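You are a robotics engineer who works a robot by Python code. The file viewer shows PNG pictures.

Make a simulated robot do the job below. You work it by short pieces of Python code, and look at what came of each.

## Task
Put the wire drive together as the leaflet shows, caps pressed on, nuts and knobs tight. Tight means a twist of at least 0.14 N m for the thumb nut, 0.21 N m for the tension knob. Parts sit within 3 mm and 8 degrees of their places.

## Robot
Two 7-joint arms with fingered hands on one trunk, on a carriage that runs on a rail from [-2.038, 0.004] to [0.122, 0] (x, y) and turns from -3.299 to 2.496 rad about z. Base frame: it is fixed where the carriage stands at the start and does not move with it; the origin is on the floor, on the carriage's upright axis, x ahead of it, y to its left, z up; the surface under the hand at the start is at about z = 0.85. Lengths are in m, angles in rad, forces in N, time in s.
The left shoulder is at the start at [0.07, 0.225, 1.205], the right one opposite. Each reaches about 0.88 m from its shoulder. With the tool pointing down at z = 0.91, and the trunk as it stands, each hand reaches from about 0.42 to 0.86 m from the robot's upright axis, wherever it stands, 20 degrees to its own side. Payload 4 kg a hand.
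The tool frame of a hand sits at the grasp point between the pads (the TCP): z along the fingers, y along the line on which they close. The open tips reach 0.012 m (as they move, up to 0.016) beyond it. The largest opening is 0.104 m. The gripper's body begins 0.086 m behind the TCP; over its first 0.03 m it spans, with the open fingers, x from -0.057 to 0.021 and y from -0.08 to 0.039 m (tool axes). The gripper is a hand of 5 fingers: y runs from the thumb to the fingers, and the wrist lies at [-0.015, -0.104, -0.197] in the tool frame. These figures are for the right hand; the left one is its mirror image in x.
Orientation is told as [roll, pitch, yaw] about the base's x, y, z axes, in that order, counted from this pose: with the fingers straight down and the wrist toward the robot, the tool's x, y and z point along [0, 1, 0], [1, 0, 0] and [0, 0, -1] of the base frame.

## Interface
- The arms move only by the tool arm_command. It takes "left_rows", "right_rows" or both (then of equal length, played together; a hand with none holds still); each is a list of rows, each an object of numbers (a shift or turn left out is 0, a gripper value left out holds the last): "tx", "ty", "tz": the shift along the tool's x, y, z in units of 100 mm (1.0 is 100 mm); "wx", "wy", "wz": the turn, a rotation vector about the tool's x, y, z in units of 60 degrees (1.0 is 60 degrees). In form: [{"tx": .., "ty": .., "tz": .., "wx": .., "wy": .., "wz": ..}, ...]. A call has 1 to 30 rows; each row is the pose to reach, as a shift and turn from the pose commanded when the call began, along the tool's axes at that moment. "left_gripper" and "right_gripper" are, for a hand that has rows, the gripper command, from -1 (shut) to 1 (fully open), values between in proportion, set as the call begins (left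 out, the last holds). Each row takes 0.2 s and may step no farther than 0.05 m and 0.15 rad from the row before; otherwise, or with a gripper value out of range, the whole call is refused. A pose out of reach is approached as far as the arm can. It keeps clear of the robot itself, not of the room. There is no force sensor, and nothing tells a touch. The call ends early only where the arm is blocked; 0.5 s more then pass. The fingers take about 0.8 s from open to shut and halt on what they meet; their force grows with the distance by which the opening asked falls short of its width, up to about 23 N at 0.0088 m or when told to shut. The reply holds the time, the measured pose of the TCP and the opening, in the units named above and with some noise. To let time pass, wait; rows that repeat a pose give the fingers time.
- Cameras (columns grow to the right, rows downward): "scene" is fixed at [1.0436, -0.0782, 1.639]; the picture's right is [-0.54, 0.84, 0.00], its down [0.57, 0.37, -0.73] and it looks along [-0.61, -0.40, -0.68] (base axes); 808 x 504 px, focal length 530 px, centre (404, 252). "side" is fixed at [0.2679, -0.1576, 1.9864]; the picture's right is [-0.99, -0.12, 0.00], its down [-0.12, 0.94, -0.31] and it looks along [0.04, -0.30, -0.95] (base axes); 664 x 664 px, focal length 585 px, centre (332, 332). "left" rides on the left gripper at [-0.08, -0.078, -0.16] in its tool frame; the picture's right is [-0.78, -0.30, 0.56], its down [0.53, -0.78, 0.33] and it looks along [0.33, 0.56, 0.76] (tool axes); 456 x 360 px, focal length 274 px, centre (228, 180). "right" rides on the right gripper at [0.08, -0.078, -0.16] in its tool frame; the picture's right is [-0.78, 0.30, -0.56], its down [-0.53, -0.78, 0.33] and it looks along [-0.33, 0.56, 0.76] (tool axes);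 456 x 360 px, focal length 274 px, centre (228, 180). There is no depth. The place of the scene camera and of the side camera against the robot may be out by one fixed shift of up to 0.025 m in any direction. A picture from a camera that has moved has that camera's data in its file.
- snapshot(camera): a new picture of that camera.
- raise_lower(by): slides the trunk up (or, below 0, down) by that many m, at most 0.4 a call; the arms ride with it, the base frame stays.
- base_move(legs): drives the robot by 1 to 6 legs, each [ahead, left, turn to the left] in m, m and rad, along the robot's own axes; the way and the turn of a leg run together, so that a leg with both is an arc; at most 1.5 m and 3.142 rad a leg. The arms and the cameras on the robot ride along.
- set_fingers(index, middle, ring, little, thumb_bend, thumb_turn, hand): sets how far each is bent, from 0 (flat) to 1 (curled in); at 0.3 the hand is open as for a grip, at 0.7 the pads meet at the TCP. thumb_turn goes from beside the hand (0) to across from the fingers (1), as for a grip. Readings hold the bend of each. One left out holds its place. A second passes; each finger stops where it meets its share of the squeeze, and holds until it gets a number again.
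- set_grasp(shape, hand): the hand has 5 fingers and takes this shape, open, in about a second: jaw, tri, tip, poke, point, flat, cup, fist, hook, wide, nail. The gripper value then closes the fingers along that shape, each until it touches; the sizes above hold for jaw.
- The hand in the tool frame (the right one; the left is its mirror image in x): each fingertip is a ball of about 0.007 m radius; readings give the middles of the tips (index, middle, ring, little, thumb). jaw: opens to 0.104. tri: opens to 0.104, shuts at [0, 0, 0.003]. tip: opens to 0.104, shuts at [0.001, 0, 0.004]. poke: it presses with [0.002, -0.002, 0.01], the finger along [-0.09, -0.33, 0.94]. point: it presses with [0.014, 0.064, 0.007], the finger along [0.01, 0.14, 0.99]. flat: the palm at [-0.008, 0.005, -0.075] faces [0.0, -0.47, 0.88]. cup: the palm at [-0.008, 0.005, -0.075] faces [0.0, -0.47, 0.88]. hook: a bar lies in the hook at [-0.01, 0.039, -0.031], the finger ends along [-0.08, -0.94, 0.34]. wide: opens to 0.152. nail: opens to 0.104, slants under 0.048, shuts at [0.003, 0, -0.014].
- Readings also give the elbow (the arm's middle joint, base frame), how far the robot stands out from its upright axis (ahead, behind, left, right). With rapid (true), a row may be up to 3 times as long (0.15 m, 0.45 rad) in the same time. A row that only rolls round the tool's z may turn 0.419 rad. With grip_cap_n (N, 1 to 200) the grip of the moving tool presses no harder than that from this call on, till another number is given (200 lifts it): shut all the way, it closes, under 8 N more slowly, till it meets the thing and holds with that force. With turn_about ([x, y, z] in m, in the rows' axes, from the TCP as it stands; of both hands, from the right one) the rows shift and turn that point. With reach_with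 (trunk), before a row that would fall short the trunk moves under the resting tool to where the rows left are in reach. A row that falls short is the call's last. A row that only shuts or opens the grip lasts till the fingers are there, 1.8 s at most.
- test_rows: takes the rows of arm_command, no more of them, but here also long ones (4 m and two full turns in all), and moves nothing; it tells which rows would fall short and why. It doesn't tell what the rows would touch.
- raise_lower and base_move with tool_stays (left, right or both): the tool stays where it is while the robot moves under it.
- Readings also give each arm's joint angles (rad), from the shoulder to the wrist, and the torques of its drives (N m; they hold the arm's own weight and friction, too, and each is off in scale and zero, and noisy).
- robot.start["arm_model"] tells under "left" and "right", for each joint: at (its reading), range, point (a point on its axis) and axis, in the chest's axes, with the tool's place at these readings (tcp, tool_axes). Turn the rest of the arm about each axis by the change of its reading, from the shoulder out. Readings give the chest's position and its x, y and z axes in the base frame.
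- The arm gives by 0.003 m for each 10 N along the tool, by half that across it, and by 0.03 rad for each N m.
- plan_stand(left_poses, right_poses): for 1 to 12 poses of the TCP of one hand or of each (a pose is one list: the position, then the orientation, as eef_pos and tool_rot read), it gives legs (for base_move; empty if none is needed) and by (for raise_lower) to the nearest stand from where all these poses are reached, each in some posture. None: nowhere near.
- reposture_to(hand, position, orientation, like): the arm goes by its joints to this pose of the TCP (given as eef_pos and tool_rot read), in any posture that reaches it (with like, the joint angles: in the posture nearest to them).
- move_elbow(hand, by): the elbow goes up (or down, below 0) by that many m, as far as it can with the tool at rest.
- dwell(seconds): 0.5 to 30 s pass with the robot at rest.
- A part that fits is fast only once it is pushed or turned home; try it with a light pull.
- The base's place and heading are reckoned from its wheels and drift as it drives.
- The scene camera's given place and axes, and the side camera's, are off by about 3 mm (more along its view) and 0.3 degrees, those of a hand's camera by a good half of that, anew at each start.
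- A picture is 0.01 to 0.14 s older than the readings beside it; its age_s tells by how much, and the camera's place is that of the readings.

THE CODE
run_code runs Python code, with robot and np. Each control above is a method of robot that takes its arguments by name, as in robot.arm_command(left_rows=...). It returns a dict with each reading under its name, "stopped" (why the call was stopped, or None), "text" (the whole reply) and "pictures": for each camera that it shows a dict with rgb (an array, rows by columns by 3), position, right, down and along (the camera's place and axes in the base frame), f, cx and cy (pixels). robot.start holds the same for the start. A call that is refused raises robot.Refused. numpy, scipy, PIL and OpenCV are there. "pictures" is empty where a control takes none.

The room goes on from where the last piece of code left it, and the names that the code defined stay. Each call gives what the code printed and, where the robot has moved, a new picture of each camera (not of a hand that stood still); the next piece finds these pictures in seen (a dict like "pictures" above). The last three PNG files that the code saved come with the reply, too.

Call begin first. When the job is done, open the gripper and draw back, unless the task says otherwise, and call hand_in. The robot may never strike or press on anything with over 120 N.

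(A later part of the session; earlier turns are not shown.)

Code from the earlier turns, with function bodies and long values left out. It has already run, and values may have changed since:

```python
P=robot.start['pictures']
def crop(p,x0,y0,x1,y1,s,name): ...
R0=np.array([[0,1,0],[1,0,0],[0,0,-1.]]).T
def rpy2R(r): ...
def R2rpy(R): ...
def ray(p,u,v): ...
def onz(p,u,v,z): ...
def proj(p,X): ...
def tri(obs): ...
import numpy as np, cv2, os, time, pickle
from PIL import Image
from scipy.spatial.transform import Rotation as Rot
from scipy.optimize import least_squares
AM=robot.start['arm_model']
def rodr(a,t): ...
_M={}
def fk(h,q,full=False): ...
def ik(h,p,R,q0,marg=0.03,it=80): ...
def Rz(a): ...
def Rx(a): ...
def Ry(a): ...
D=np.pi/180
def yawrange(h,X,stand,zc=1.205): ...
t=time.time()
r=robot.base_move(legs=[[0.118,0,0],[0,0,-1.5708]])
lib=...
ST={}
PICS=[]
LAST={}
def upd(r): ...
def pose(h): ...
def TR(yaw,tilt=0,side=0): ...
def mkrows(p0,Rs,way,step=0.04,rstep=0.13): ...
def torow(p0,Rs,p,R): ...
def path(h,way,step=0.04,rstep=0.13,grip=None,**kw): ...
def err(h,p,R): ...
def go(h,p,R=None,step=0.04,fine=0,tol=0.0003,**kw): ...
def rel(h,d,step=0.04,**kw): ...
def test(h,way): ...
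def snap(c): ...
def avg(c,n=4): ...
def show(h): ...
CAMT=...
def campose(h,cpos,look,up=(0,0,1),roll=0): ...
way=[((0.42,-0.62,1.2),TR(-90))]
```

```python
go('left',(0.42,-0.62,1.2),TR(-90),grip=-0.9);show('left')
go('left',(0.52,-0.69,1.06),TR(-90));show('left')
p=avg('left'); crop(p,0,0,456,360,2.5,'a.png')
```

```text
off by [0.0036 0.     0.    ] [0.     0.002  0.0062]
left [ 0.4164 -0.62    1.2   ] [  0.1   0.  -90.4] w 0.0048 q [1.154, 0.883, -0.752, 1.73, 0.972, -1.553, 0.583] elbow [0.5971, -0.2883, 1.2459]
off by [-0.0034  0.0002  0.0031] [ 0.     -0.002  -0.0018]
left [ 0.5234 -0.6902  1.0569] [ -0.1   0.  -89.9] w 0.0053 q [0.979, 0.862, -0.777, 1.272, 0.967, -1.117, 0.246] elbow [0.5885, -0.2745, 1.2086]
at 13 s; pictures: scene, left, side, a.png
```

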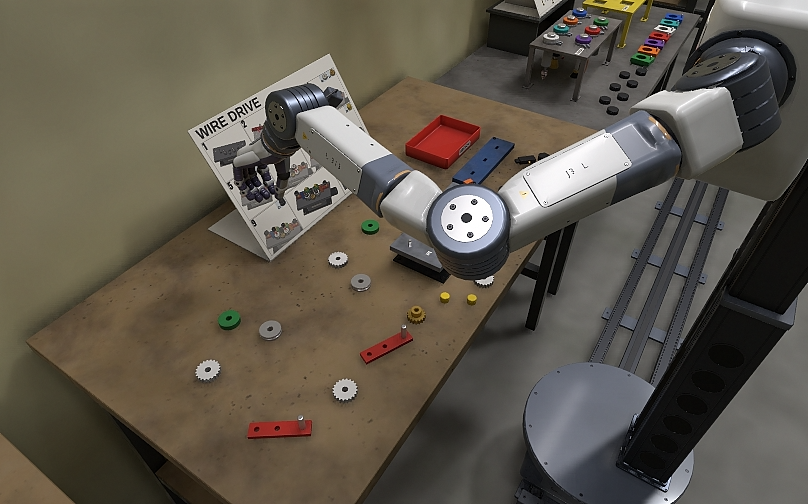

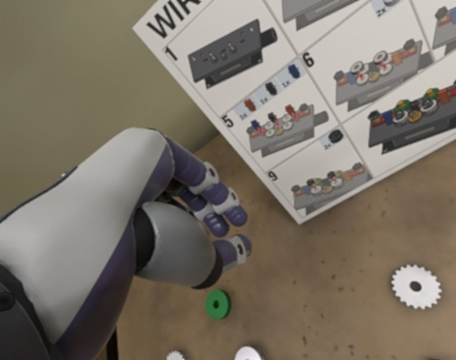

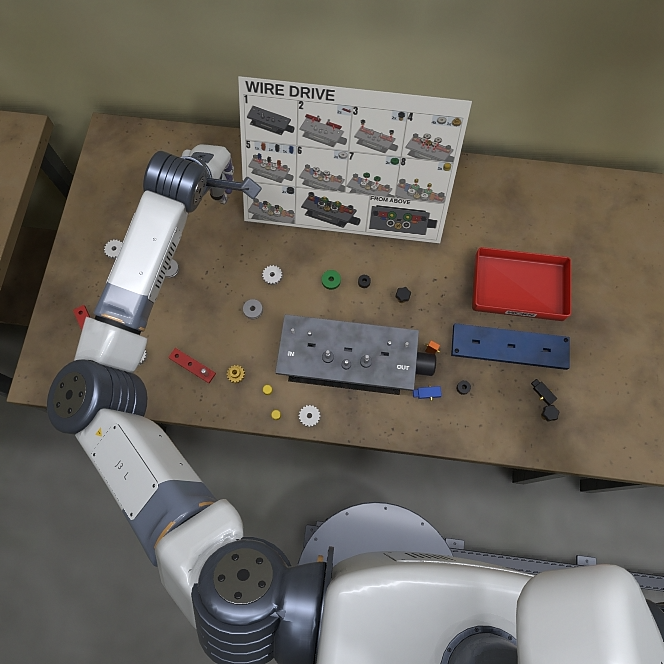

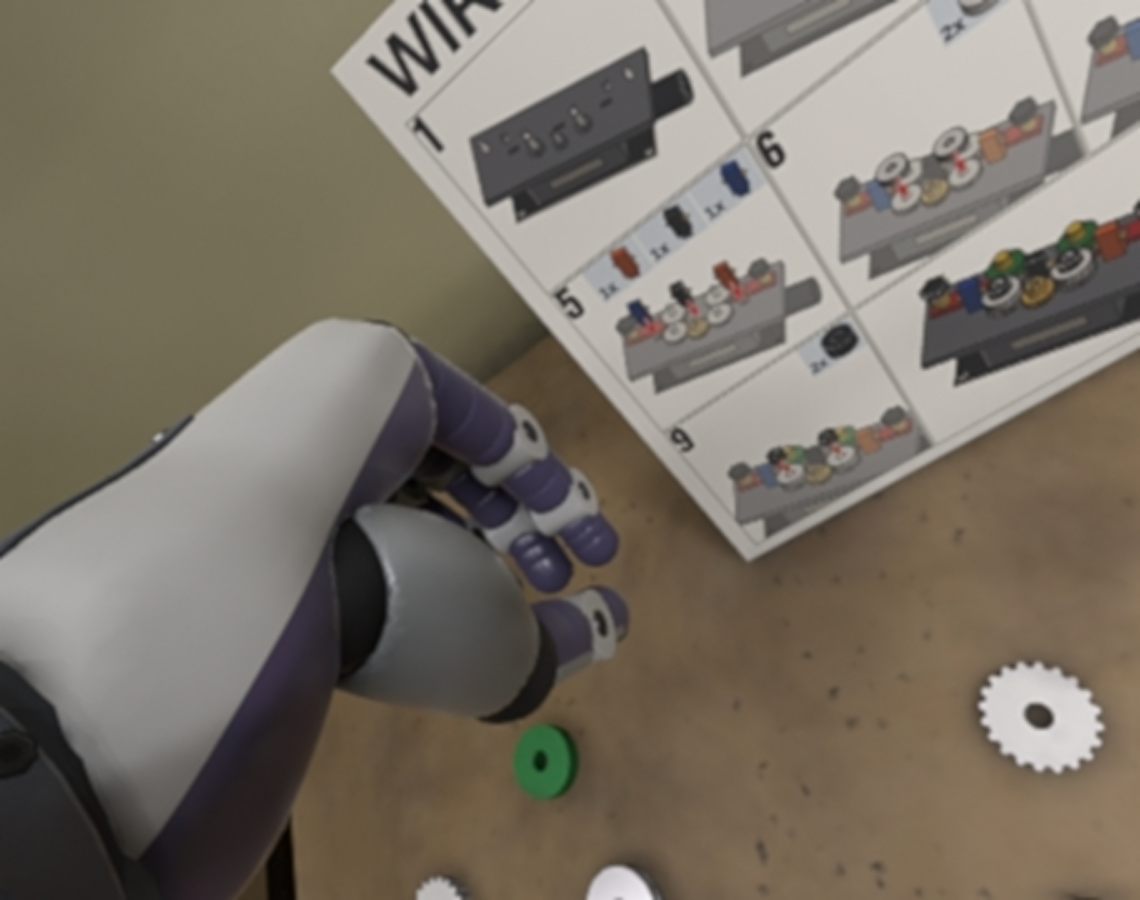

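```python
L0=p
ps=[]
for X in [(0.50,-0.73,1.03),(0.42,-0.735,1.03),(0.33,-0.735,1.03),(0.33,-0.70,0.95),(0.42,-0.70,0.95),(0.52,-0.70,0.95)]:
    go('left',X,TR(-90),fine=1);ps.append(avg('left',6))
go('left',(0.52,-0.62,1.05),TR(-90))
Image.fromarray(np.vstack([np.hstack([q['rgb'] for q in ps[:3]]),np.hstack([q['rgb'] for q in ps[3:]])])).save('a.png')
```

```text
at 24 s; pictures: scene, left, side, a.png
```

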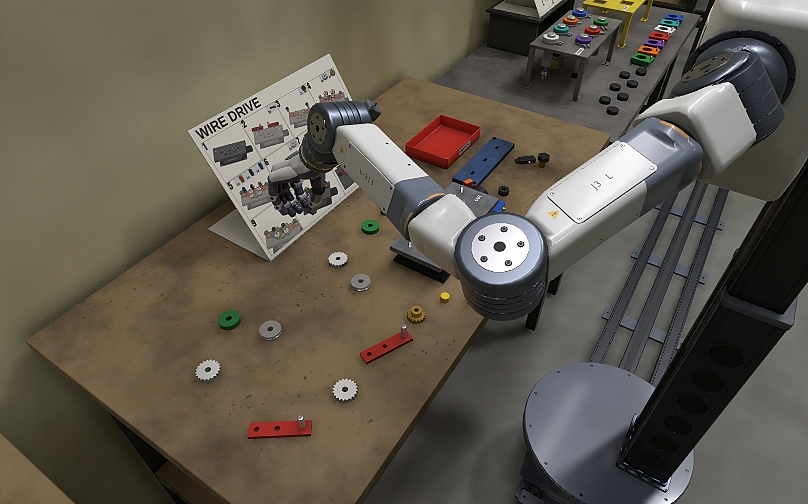

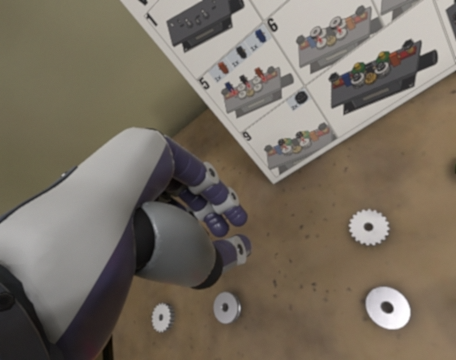

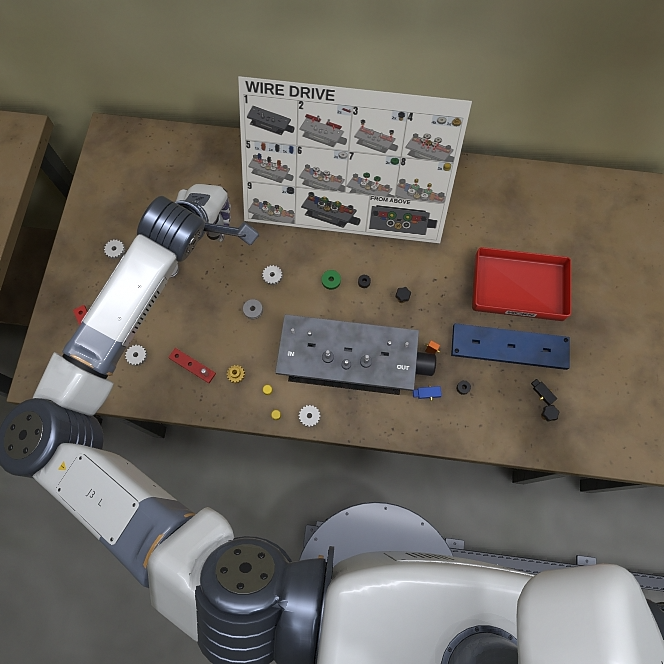

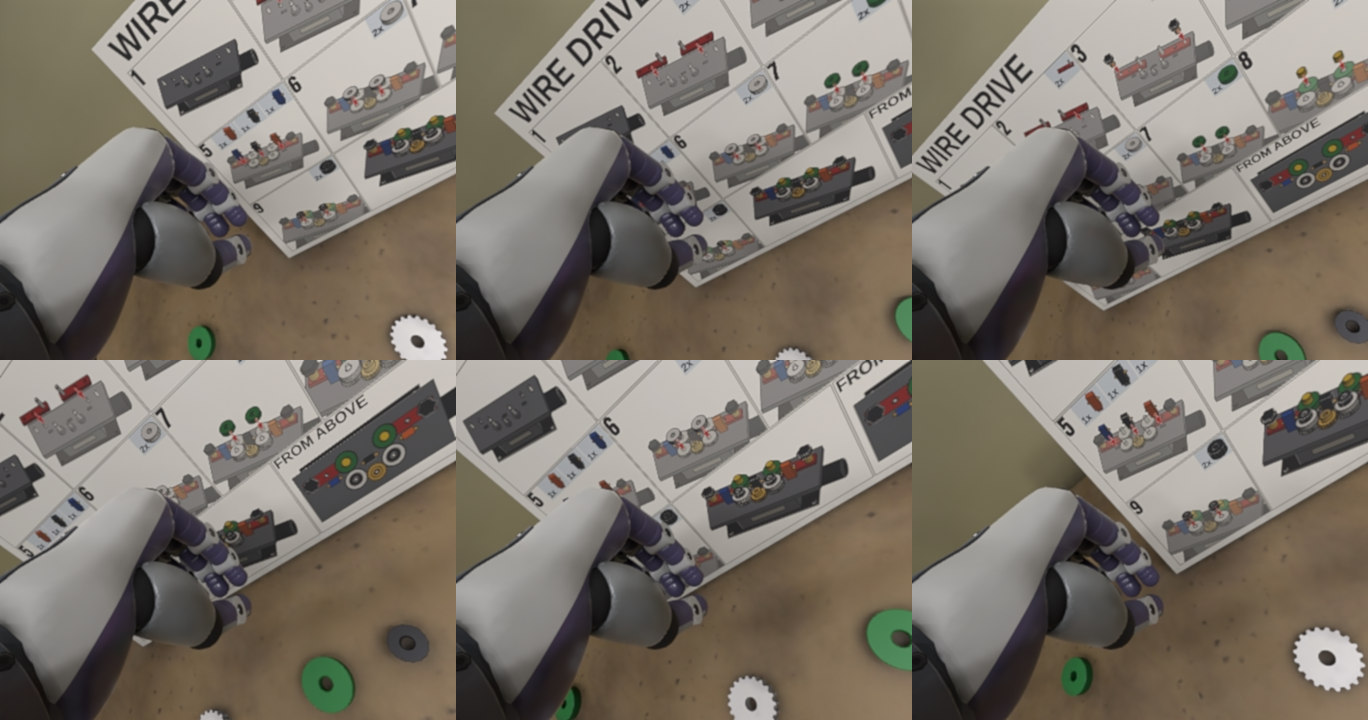

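```python
TL=tri([(L0,132.5,28),(ps[0],92,49),(ps[1],39,113)]);BL=tri([(L0,299.5,224),(ps[0],289,257),(ps[1],240,287),(ps[2],192,310),(ps[5],266,213)])
print(TL,BL)
TLp,BLp=TL[0],BL[0]
ex=np.array([-1.,-0.005,0]);ey=BLp-TLp;ey-=ex*(ex@ey);ey/=np.linalg.norm(ey)
def rect(p,o,ex,ey,w,h,res,sharp=0):
    u,v=np.meshgrid(np.arange(int(w/res))*res,np.arange(int(h/res))*res)
    X=np.asarray(o)+u[...,None]*np.asarray(ex)+v[...,None]*np.asarray(ey)
    uv=proj(p,X).astype(np.float32)-0.5
    im=p['rgb'].astype(np.float32)
    if sharp: im=im+sharp*(im-cv2.GaussianBlur(im,(0,0),1.2))
    return np.clip(cv2.remap(im,uv[...,0],uv[...,1],cv2.INTER_CUBIC),0,255).astype(np.uint8)
def lf(p,u0,v0,w,h,res=0.0002): return rect(p,TLp+ex*u0+ey*v0,ex,ey,w,h,res,1.5)
Image.fromarray(np.vstack([np.hstack([lf(ps[3],0.105,0.04,0.11,0.09),lf(ps[2],0.205,0.04,0.11,0.09)]),np.hstack([lf(ps[5],0.005,0.12,0.11,0.09),lf(ps[4],0.105,0.12,0.11,0.09)])])).save('a.png')
Image.fromarray(np.vstack([lf(ps[4],0.11,0.205,0.16,0.09,0.00014),lf(ps[3],0.26,0.205,0.16,0.09,0.00014)])).save('b.png')
```

```text
(array([ 0.5245, -0.8946,  1.117 ]), [0.0007, 0.0003, 0.0005]) (array([ 0.5256, -0.7462,  0.8554]), [0.0007, 0.0004, 0.0014, 0.0011, 0.0014])
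at 24 s; pictures: a.png, b.png
```

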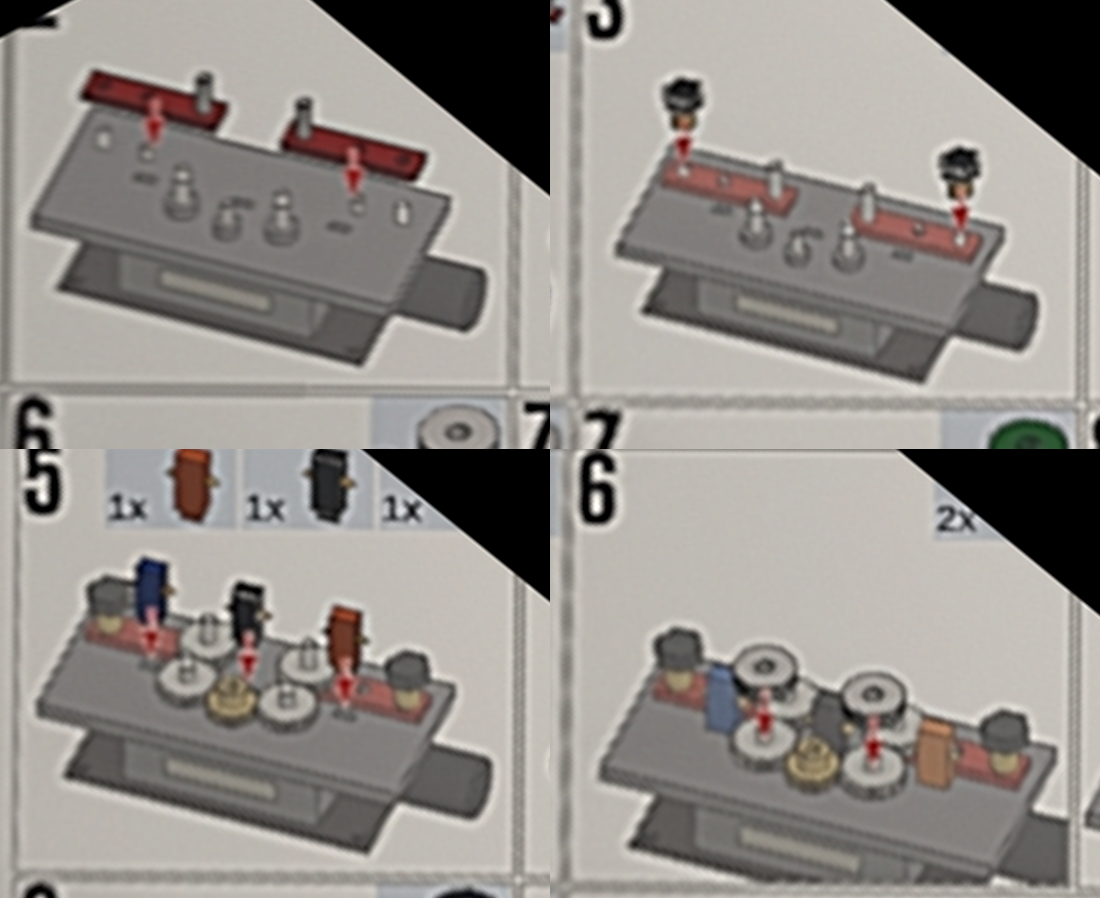

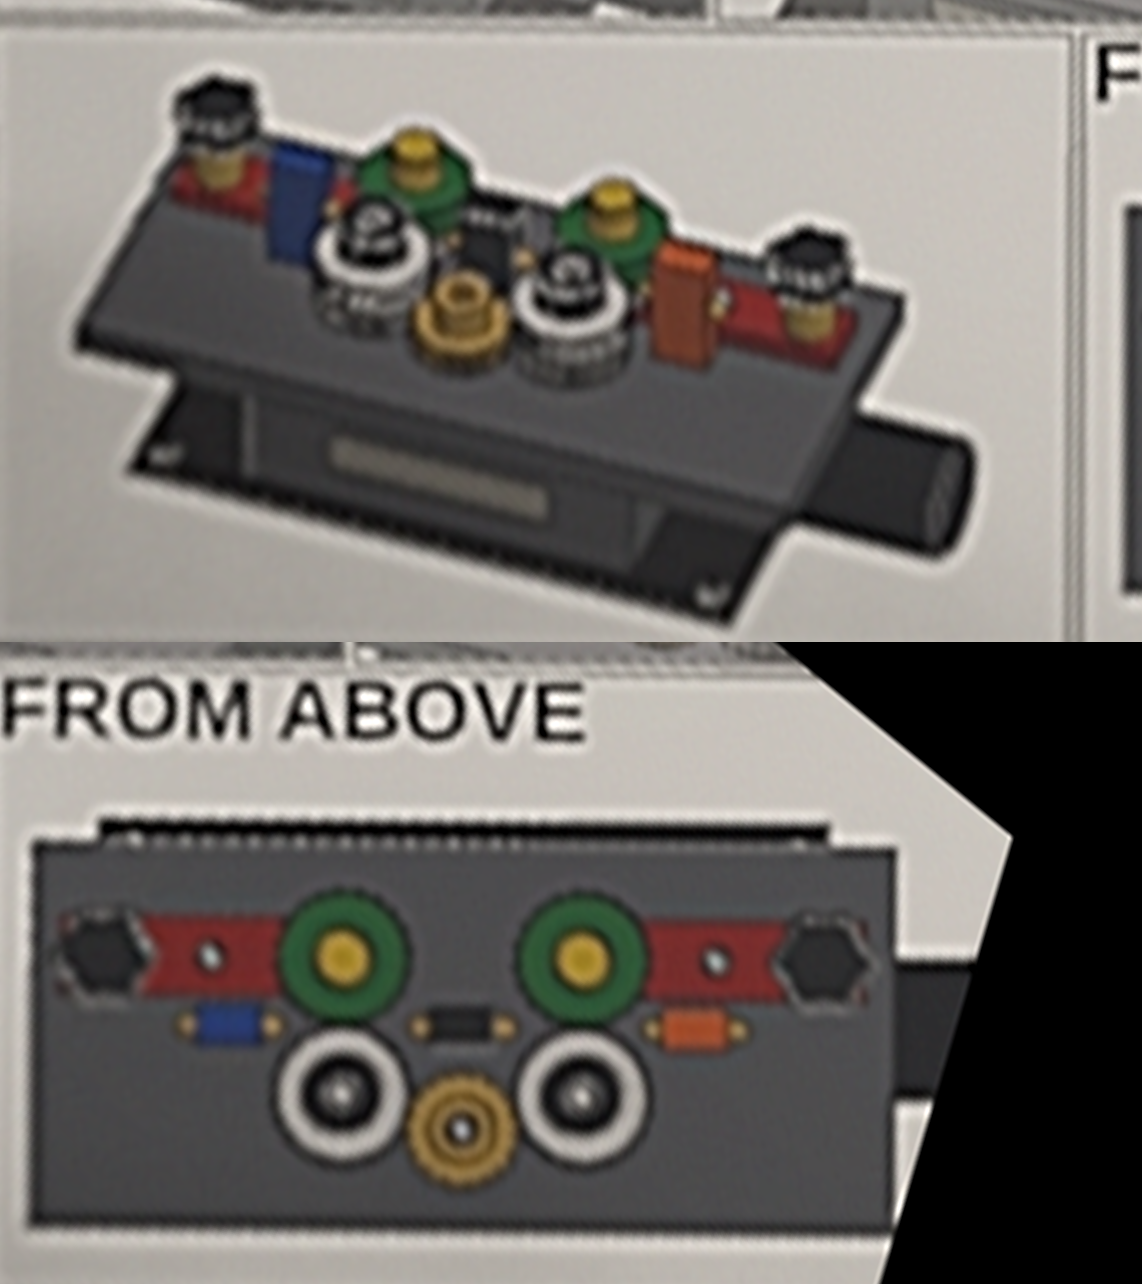

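```python
sv=[]
for X,y in [((0.52,-0.50,1.0),-90),((0.42,-0.45,1.01),-90),((0.36,-0.45,1.01),-120),((0.30,-0.50,1.01),-150),((0.30,-0.44,1.01),-90),((0.42,-0.43,1.01),-60),((0.50,-0.45,1.01),-30),((0.6,-0.42,0.97),-60),((0.56,-0.55,0.97),-130)]:
    r=go('left',X,TR(y),fine=1);show('left');sv.append(avg('left',4))
Image.fromarray(np.vstack([np.hstack([q['rgb'] for q in sv[i:i+3]]) for i in (0,3,6)])).save('a.png')
```

```text
left [ 0.5192 -0.4994  0.999 ] [ -0.2   0.2 -89.6] w 0.0053 q [0.487, 1.414, -0.785, 1.974, 0.901, -0.831, 0.737] elbow [0.6738, -0.1166, 1.2709]
left [ 0.4198 -0.4492  1.0094] [ -0.1   0.1 -90.1] w 0.0053 q [0.461, 1.319, -0.789, 2.279, 0.654, -1.101, 1.03] elbow [0.6714, -0.1287, 1.2419]
left [ 0.3606 -0.4514  1.0102] [   0.2    0.2 -119.7] w 0.0053 q [0.578, 1.244, -0.873, 2.224, 0.92, -0.941, 0.459] elbow [0.6592, -0.1525, 1.2269]
left [ 0.2998 -0.4985  1.0089] [   0.2   -0.1 -149.9] w 0.0053 q [0.78, 0.977, -0.944, 1.929, 1.332, -1.023, -0.283] elbow [0.6143, -0.2287, 1.1898]
left [ 0.2983 -0.4395  1.0093] [ -0.2   0.3 -89.8] w 0.0053 q [0.583, 0.904, -0.923, 2.353, 0.44, -1.538, 1.138] elbow [0.5984, -0.2048, 1.1425]
left [ 0.4214 -0.4299  1.0097] [  0.1  -0.2 -59.9] w 0.0053 q [0.433, 1.14, -0.764, 2.361, 0.443, -1.625, 1.504] elbow [0.6428, -0.151, 1.1896]
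left [ 0.4989 -0.4498  1.0085] [  0.    0.1 -30.1] w 0.0053 q [0.436, 1.108, -0.654, 2.176, 0.497, -1.833, 1.758] elbow [0.6409, -0.1543, 1.182]
left [ 0.5995 -0.4192  0.969 ] [ -0.1  -0.1 -60. ] w 0.0053 q [0.098, 1.672, -0.712, 2.087, 0.531, -0.824, 1.588] elbow [0.6823, -0.0828, 1.3473]
left [ 0.5594 -0.5504  0.9692] [   0.2    0.  -130. ] w 0.0053 q [0.522, 1.15, -0.597, 1.415, 1.644, -0.974, -0.757] elbow [0.6499, -0.1621, 1.1991]
at 44 s; pictures: scene, left, side, a.png
```

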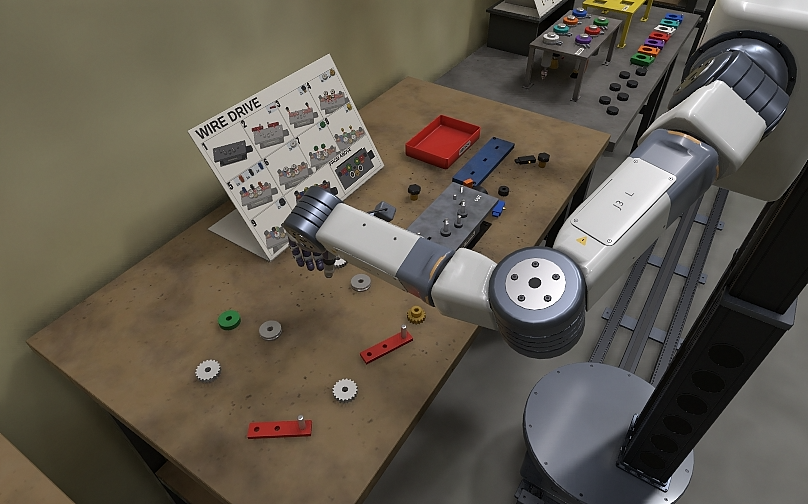

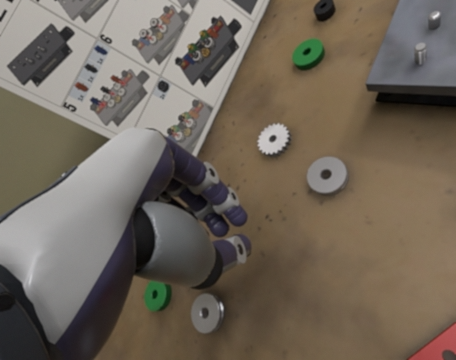

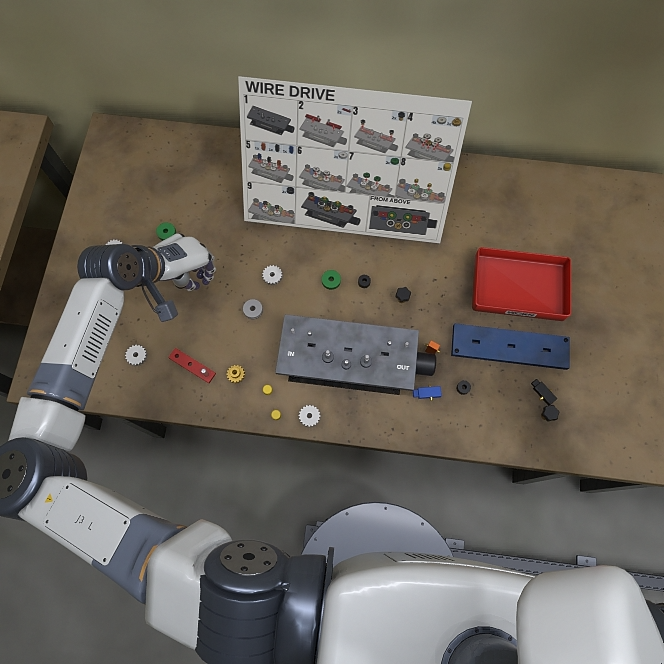

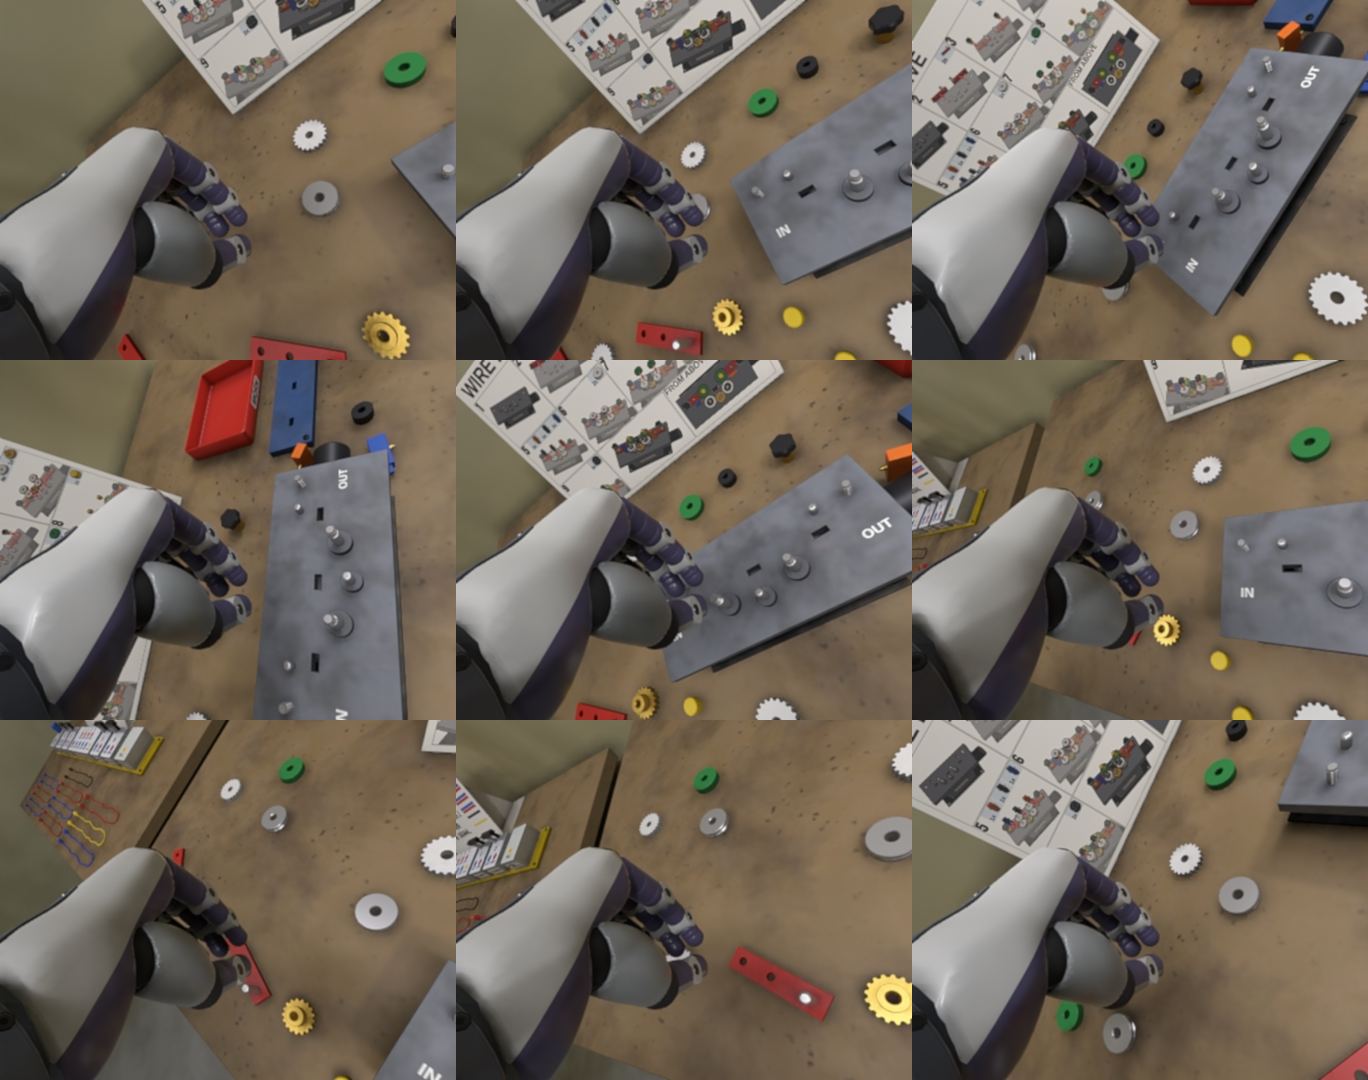

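```python
go('left',(0.66,-0.55,1.05),TR(-90))
go('right',(-0.2,-0.42,1.10),TR(-90),grip=-0.9);show('right')
sr=[]
for X,y in [((-0.15,-0.42,1.0),-90),((-0.03,-0.43,1.0),-90),((0.05,-0.45,1.0),-120),((0.12,-0.45,1.01),-90),((0.22,-0.45,1.01),-90),((0.22,-0.50,1.01),-55),((0.22,-0.53,1.01),-25),((0.15,-0.60,0.99),-60),((0.0,-0.48,0.98),-40)]:
    r=go('right',X,TR(y),fine=1);show('right');sr.append(avg('right',4))
Image.fromarray(np.vstack([np.hstack([q['rgb'] for q in sr[i:i+3]]) for i in (0,3,6)])).save('a.png')
```

```text
right [-0.1999 -0.4225  1.1003] [ -0.1   0.2 -90.2] w 0.0061 q [0.07, 1.306, -0.068, 2.414, 0.915, -1.333, 0.853] elbow [-0.4361, -0.0936, 1.2379]
right [-0.1496 -0.4205  0.9999] [  0.   -0.2 -90.2] w 0.006 q [0.068, 1.033, -0.38, 2.375, 0.497, -1.34, 0.881] elbow [-0.3955, -0.0989, 1.1491]
right [-0.0301 -0.4299  0.9999] [  0.   -0.1 -89.8] w 0.006 q [0.328, 0.618, -0.702, 2.346, 0.225, -1.684, 0.901] elbow [-0.2926, -0.1752, 1.0615]
right [ 0.0494 -0.4504  1.0007] [   0.1    0.2 -119.8] w 0.006 q [0.271, -0.01, -0.686, 2.087, -0.482, -2.011, 0.932] elbow [-0.092, -0.1732, 1.0007]
right [ 0.1195 -0.4514  1.0093] [  0.1   0.2 -90.2] w 0.006 q [0.323, -0.009, -0.754, 2.08, -0.23, -1.843, 0.665] elbow [-0.0916, -0.1917, 1.0074]
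right [ 0.2216 -0.4515  1.0084] [  0.1   0.1 -90.4] w 0.006 q [0.583, -0.089, -1.052, 1.827, -0.101, -1.873, 1.023] elbow [-0.0604, -0.2636, 1.0497]
right [ 0.2199 -0.5004  1.0086] [  0.2  -0.2 -55.1] w 0.006 q [0.738, 0.098, -1.009, 1.763, 0.391, -1.466, 0.541] elbow [-0.1248, -0.3063, 1.0789]
right [ 0.2198 -0.5312  1.0085] [  0.3   0.2 -24.9] w 0.006 q [0.864, 0.136, -0.976, 1.539, 0.869, -1.269, -0.094] elbow [-0.1384, -0.3354, 1.1126]
right [ 0.1498 -0.5986  0.989 ] [ -0.2  -0.1 -60.2] w 0.006 q [0.799, 0.182, -0.901, 1.524, 0.487, -1.293, 0.396] elbow [-0.1545, -0.3175, 1.0968]
off by [-0.0022  0.0021 -0.0001] [ 0.0029 -0.0012  0.0049]
right [ 0.0022 -0.4821  0.9801] [ -0.2  -0.1 -40.3] w 0.006 q [0.564, 0.737, -0.792, 2.018, 0.906, -1.171, 0.038] elbow [-0.3277, -0.2207, 1.11]
at 66 s; pictures: scene, right, left, side, a.png
```

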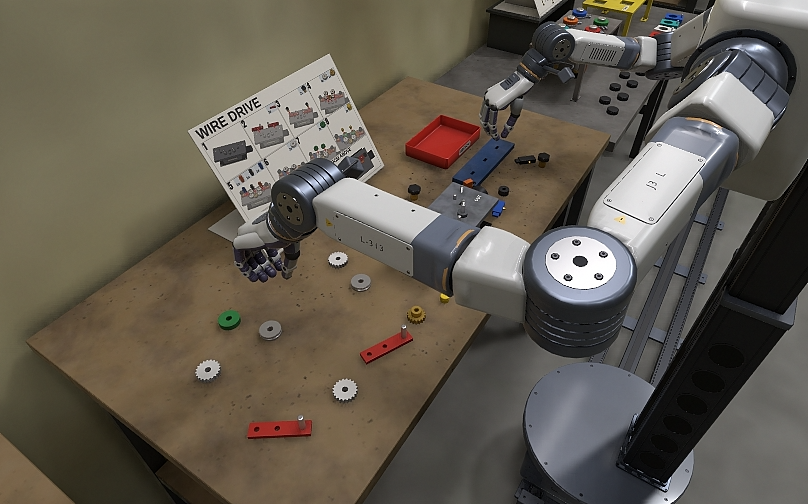

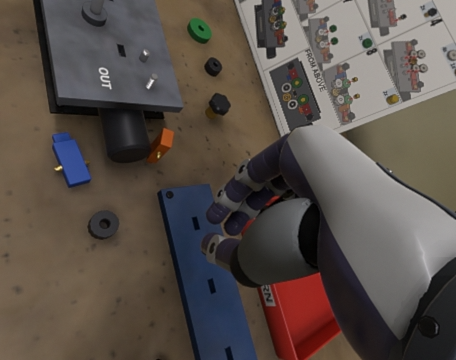

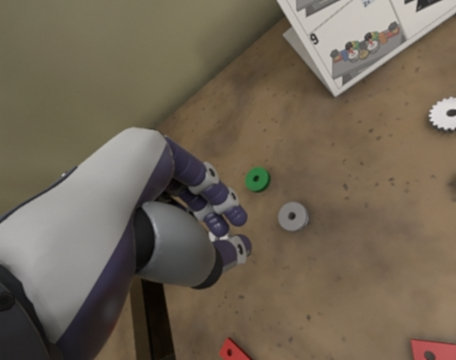

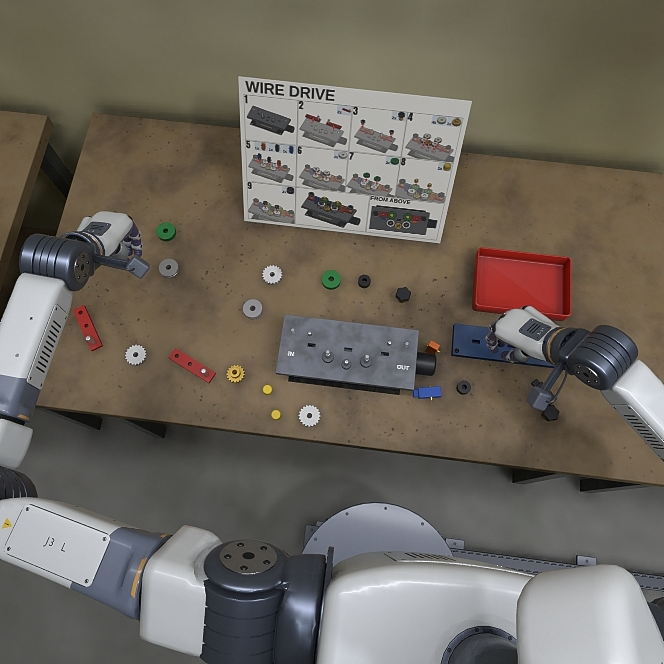

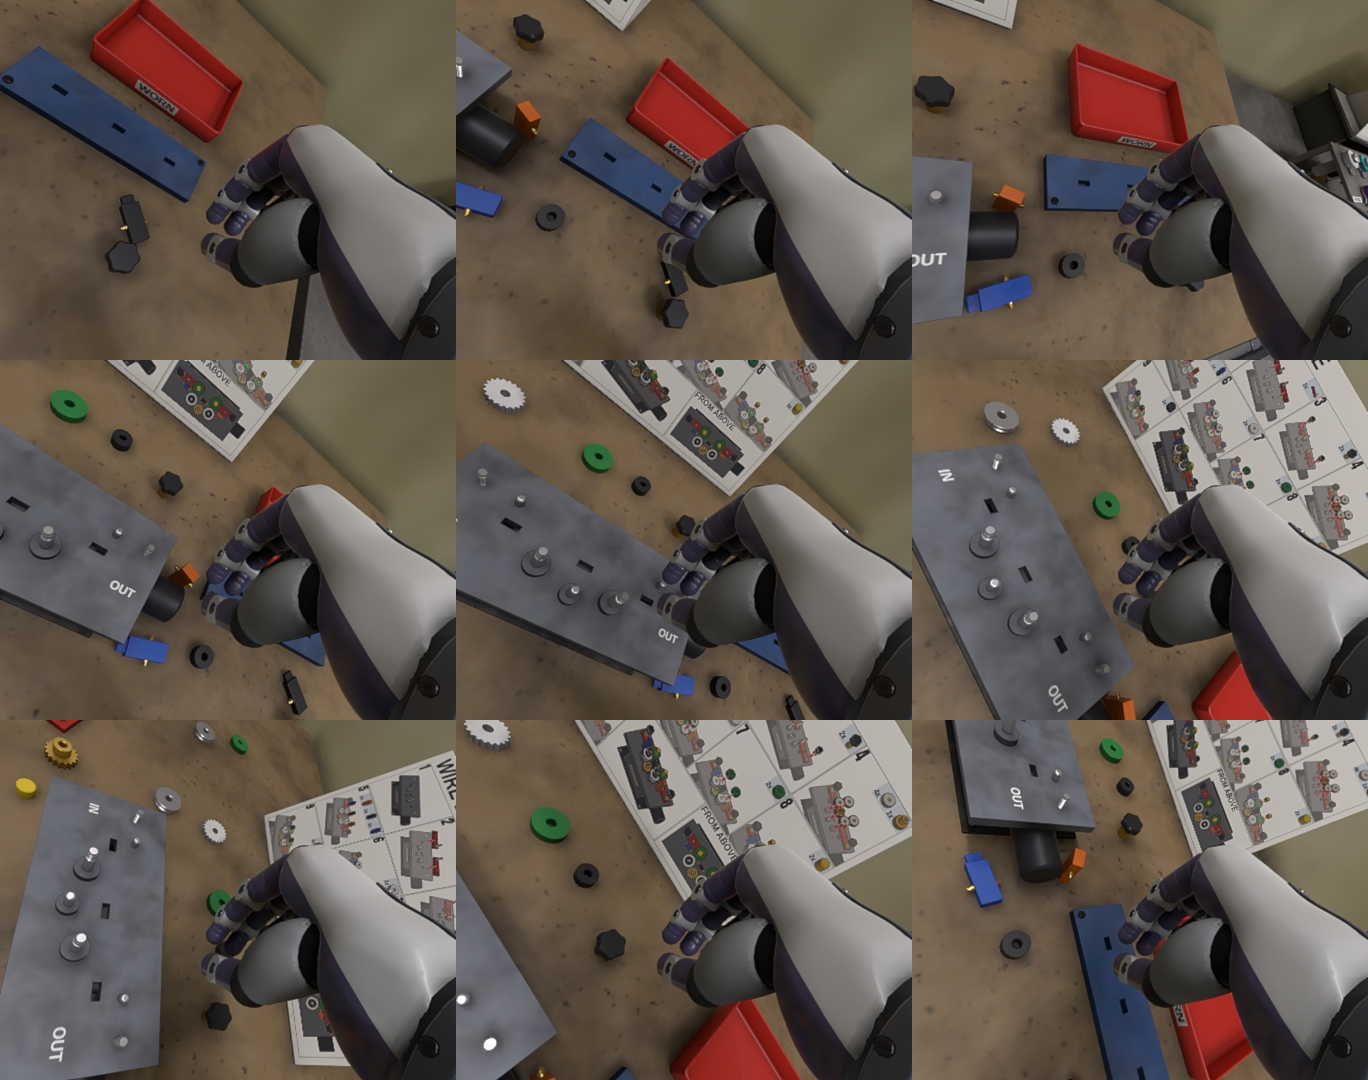

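```python
lib=r'''
def rect(p,o,ex,ey,w,h,res,sharp=0,img=None,interp=cv2.INTER_CUBIC):
    u,v=np.meshgrid(np.arange(int(round(w/res)))*res,np.arange(int(round(h/res)))*res)
    X=np.asarray(o)+u[...,None]*np.asarray(ex)+v[...,None]*np.asarray(ey)
    uv=proj(p,X).astype(np.float32)-0.5
    uv[((X-p['position'])@p['along'])<0.01]=-100
    if img is not None: return cv2.remap(img,uv[...,0],uv[...,1],interp)
    im=p['rgb'].astype(np.float32)
    if sharp: im=im+sharp*(im-cv2.GaussianBlur(im,(0,0),1.2))
    return np.clip(cv2.remap(im,uv[...,0],uv[...,1],interp),0,255).astype(np.uint8)
EX=np.array([-1.,0,0]);EY=np.array([0,1.,0])   # top view as the robot sees it: right = -x, down = +y
def top(p,c,w,h,res,sharp=0,**k):
    c=np.asarray(c,float);return rect(p,c-EX*w/2-EY*h/2,EX,EY,w,h,res,sharp,**k)
'''
open('lib3.py','w').write(lib);exec(lib)
sideA=avg('side',6);sceneA=avg('scene',6)
views=ps+sv+sr+[sideA,sceneA]
def tablemask(p):
    im=cv2.GaussianBlur(p['rgb'],(0,0),1.0).astype(float);s=im.sum(2)+1
    r,g,b=im[...,0]/s,im[...,1]/s,im[...,2]/s
    m=(r>0.37)&(r<0.50)&(g>0.30)&(g<0.36)&(r-g>0.035)&(b>0.17)&(s>90)
    m=cv2.morphologyEx(m.astype(np.uint8),cv2.MORPH_OPEN,np.ones((5,5),np.uint8))
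    m=cv2.morphologyEx(m,cv2.MORPH_CLOSE,np.ones((5,5),np.uint8))
    m[:2]=0;m[-2:]=0;m[:,:2]=0;m[:,-2:]=0
    return m
res=0.0005;cen=np.array([0.3,-0.53,0.853]);Wd,Hd=1.1,0.46
RI=[];RM=[];RD=[]
for p in views:
    q=dict(p)
    if p['cam'] in('side','scene'): q['position']=p['position']+[-0.002,-0.002,-0.013]
    g=np.log(p['rgb'].astype(np.float32).sum(2)+10)
    a=top(q,cen,Wd,Hd,res,img=g);m=top(q,cen,Wd,Hd,res,img=tablemask(p),interp=cv2.INTER_NEAREST)
    a=cv2.GaussianBlur(a,(0,0),1.5)-cv2.GaussianBlur(a,(0,0),7)
    m=cv2.erode(m,np.ones((21,21),np.uint8))
    RI.append(a*m);RM.append(m);RD.append(q)
def px2w(u,v): return cen+EX*(u*res-Wd/2)+EY*(v*res-Hd/2)
Image.fromarray(np.vstack([np.clip(128+RI[i]*700,0,255).astype(np.uint8)[::2,::2] for i in(6,16,24)])).save('a.png')
```

```text
at 66 s; pictures: a.png
```

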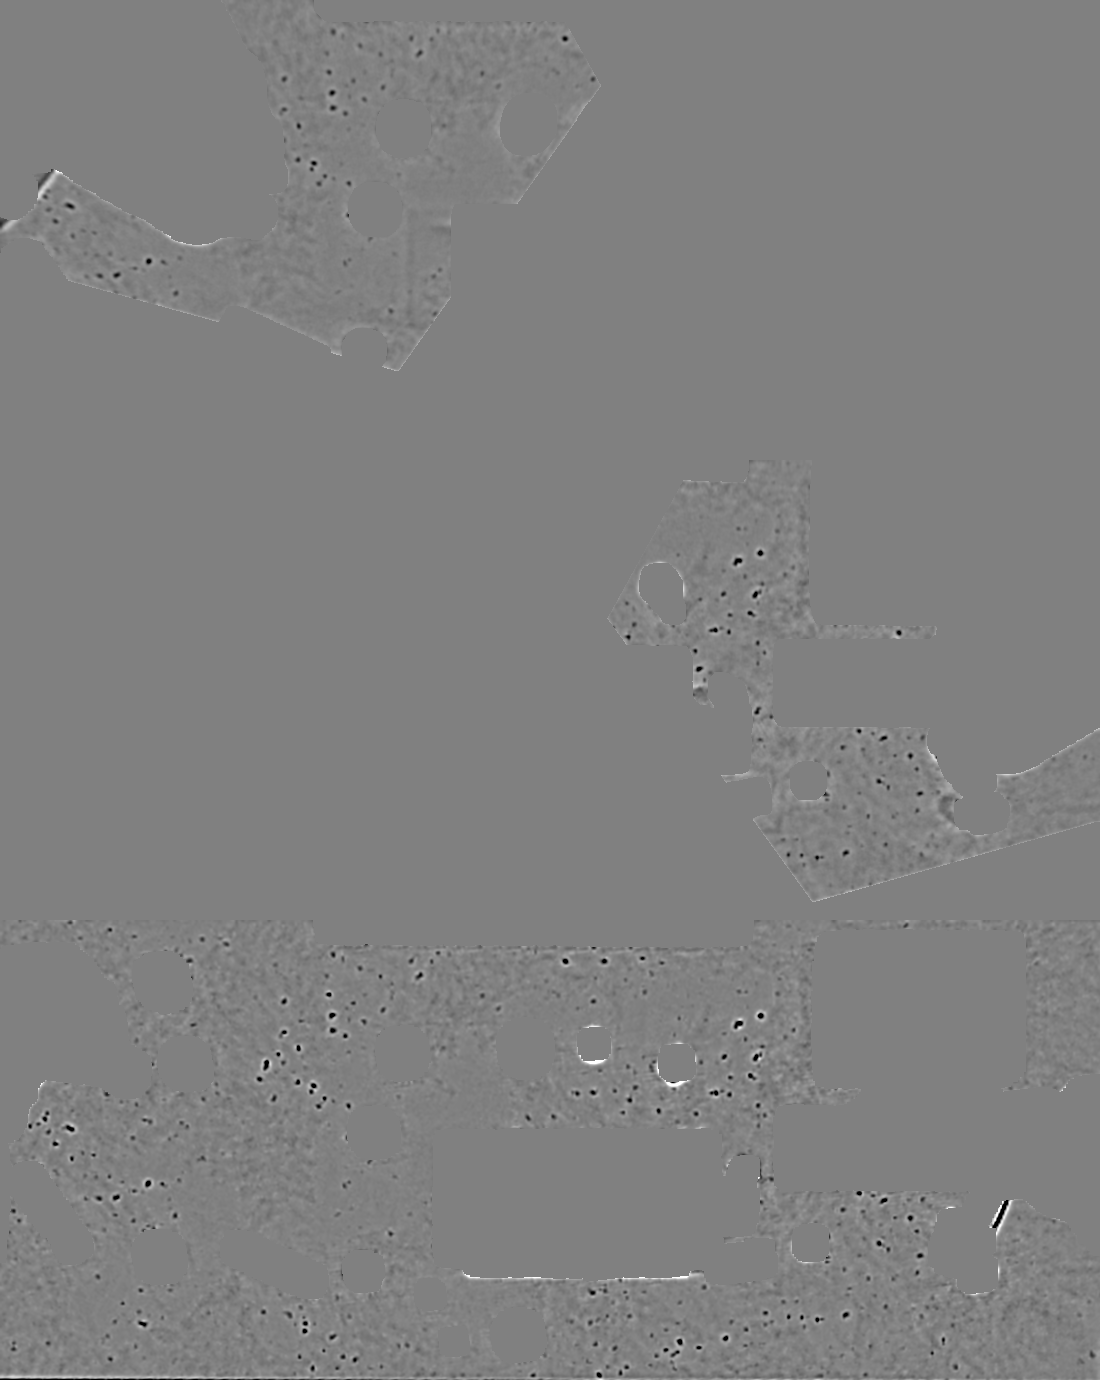

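```python
from scipy import ndimage as ndi
from scipy.spatial import cKDTree
def blobs(a,m,th):
    m2=cv2.erode(m,np.ones((9,9),np.uint8))
    mn=(a==ndi.minimum_filter(a,9))&(a<-th)&(m2>0)
    out=[]
    for v,u in zip(*np.nonzero(mn)):
        if v<5 or u<5 or v>a.shape[0]-6 or u>a.shape[1]-6: continue
        w=np.clip(-a[v-4:v+5,u-4:u+5]+0.4*a[v,u],0,None);yy,xx=np.mgrid[-4:5,-4:5]
        out.append((u+(w*xx).sum()/w.sum(),v+(w*yy).sum()/w.sum()))
    return np.array(out).reshape(-1,2)
ref=blobs(RI[24],RM[24],0.09);print(len(ref))
OBS=[]
for i,p in enumerate(views):
    b=blobs(RI[i],RM[i],0.07)
    if len(b)<4: print(i,'few');continue
    d=(b[:,None]-ref[None]).reshape(-1,2);d=d[np.linalg.norm(d,axis=1)<22]
    if len(d)<3: continue
    c=[(np.linalg.norm(d-x,axis=1)<4).sum() for x in d];o=d[np.argmax(c)]
    A=np.c_[np.eye(2),o]
    for it in range(4):
        pr=ref@A[:,:2].T+A[:,2];dd,j=cKDTree(b).query(pr);ok=dd<(6 if it<2 else 4)
        if ok.sum()>=8: A=np.linalg.lstsq(np.c_[ref[ok],np.ones(ok.sum())],b[j[ok]],rcond=None)[0].T
    print(i,p['cam'],len(b),ok.sum(),np.round(o,1),end=' | ')
    if ok.sum()<5: continue
    for k in np.nonzero(ok)[0]:
        OBS.append((i,k,*proj(RD[i],px2w(*b[j[k]]))))
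OBS=np.array(OBS)
def corr(p,c):
    q=dict(p);Rc=np.stack([p['right'],p['down'],p['along']],1);U,_,Vt=np.linalg.svd(Rc);Rc=U@Vt
    q['position']=p['position']+Rc@c[:3];Rn=Rc@Rot.from_rotvec(c[3:6]).as_matrix()
    q['right'],q['down'],q['along']=Rn.T;return q
cams=['left','right','side','scene']
def backp(p,uv,z):
    d=p['along']+np.outer((uv[:,0]-p['cx'])/p['f'],p['right'])+np.outer((uv[:,1]-p['cy'])/p['f'],p['down'])
    return p['position']+d*((z-p['position'][2])/d[:,2])[:,None]
vi=OBS[:,0].astype(int);ki=OBS[:,1].astype(int)
def resid(x,ret=False):
    X=np.zeros((len(OBS),3));w=np.zeros(len(OBS))
    for i in set(vi):
        q=corr(views[i],x[1+6*cams.index(views[i]['cam']):][:6]);s=vi==i
        X[s]=backp(q,OBS[s,2:],x[0]);dd=X[s]-q['position'];dist=np.linalg.norm(dd,axis=1)
        w[s]=1/(0.0002+0.2*dist/q['f']*dist/np.abs(dd[:,2]))
    M=np.stack([np.bincount(ki,X[:,j]*w*w,len(ref))/(np.bincount(ki,w*w,len(ref))+1e-9) for j in range(3)],1)
    e=(X-M[ki])[:,:2]
    if ret: return e,M
    pri=np.r_[x[1:13]/np.tile([.002]*3+[.004]*3,2),x[13:25]/np.tile([.02]*3+[.006]*3,2)]
    return np.r_[(e*w[:,None]).ravel(),pri]
x0=np.zeros(25);x0[0]=0.853
sol=least_squares(resid,x0,loss='soft_l1',x_scale=0.001);x=sol.x
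print('\nz',x[0]);print(x[1:].reshape(4,6))
e,M=resid(x,True)
for i in sorted(set(vi)): print(i,(vi==i).sum(),np.round(e[vi==i].mean(0)*1000,2),np.round(e[vi==i].std(0)*1000,2),end=' | ')
```

```text
182
0 left 16 16 [ 1.  -6.4] | 1 left 14 14 [-1.  -8.6] | 2 left 9 9 [ 5.4 -7.3] | 3 left 17 12 [-2.4 -7.2] | 4 left 14 14 [ 2.4 -6. ] | 5 left 26 18 [ 1.2 -8.1] | 6 left 31 30 [-0.  -5.6] | 7 left 23 18 [-0.5 -9.7] | 8 left 41 29 [ 3.7 -6.6] | 9 left 32 30 [ 0.2 -9.2] | 10 left 28 25 [ 2.3 -6.9] | 11 left 46 35 [2.3 0.8] | 12 left 34 34 [ 2.3 -4.7] | 13 left 30 28 [ 1.  -3.5] | 14 left 20 19 [-3.8 -1.2] | 15 right 24 21 [-2.  -6.9] | 16 right 45 37 [-0.3 -5.2] | 17 right 45 30 [ -3.7 -10.4] | 18 right 51 37 [-2.8 -5.7] | 19 right 44 34 [-4.1 -5.4] | 20 right 39 37 [-0.3 -2. ] | 21 right 43 41 [0.7 0.3] | 22 right 42 35 [ 0.3 -1.7] | 23 right 48 37 [1.5 0.8] | 24 side 233 182 [0. 0.] | 25 scene 292 119 [ -0.6 -10.2] | 
z 0.8510220277655738
[[-0.0005 -0.0001  0.0005 -0.      0.0031 -0.001 ]
 [ 0.0014  0.0015  0.0022  0.0003  0.0012 -0.0005]
 [ 0.0042  0.0029  0.0118  0.0026 -0.0001 -0.0013]
 [ 0.0009  0.0034  0.006  -0.0049  0.0012  0.0013]]
0 16 [-0.14  0.02] [0.15 0.15] | 1 14 [ 0.92 -0.43] [0.17 0.16] | 2 9 [-1.61  0.19] [0.42 0.19] | 3 12 [1.72 0.11] [0.3  0.24] | 4 14 [-0.5   0.03] [0.22 0.23] | 5 18 [-0.05 -0.74] [0.19 0.14] | 6 30 [0.03 0.04] [0.21 0.18] | 7 18 [ 0.16 -1.02] [0.36 0.43] | 8 29 [-0.47 -0.56] [0.37 0.38] | 9 30 [-0.24 -0.28] [0.55 0.45] | 10 25 [-0.34 -0.26] [0.18 0.29] | 11 35 [-0.16  2.22] [0.55 0.71] | 12 34 [ 0.   -0.41] [0.3  0.27] | 13 28 [-0.22 -0.11] [0.26 0.39] | 14 19 [1.08 1.38] [0.49 0.74] | 15 21 [ 0.42 -0.47] [0.35 0.11] | 16 37 [-0.29  0.17] [0.24 0.24] | 17 30 [ 0.42 -0.05] [0.17 0.19] | 18 37 [-0.21  0.09] [0.16 0.17] | 19 34 [-0.19 -0.09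] [0.29 0.18] | 20 37 [-0.51 -0.24] [0.22 0.29] | 21 41 [ 0.57 -0.05] [0.38 0.37] | 22 35 [-0.5   0.06] [0.33 0.27] | 23 37 [0.36 0.55] [0.22 0.41] | 24 182 [-0.01 -0.02] [0.21 0.21] | 25 119 [-0.01 -0.03] [0.41 0.39] |
at 66 s; pictures: none, as the robot has not moved
```

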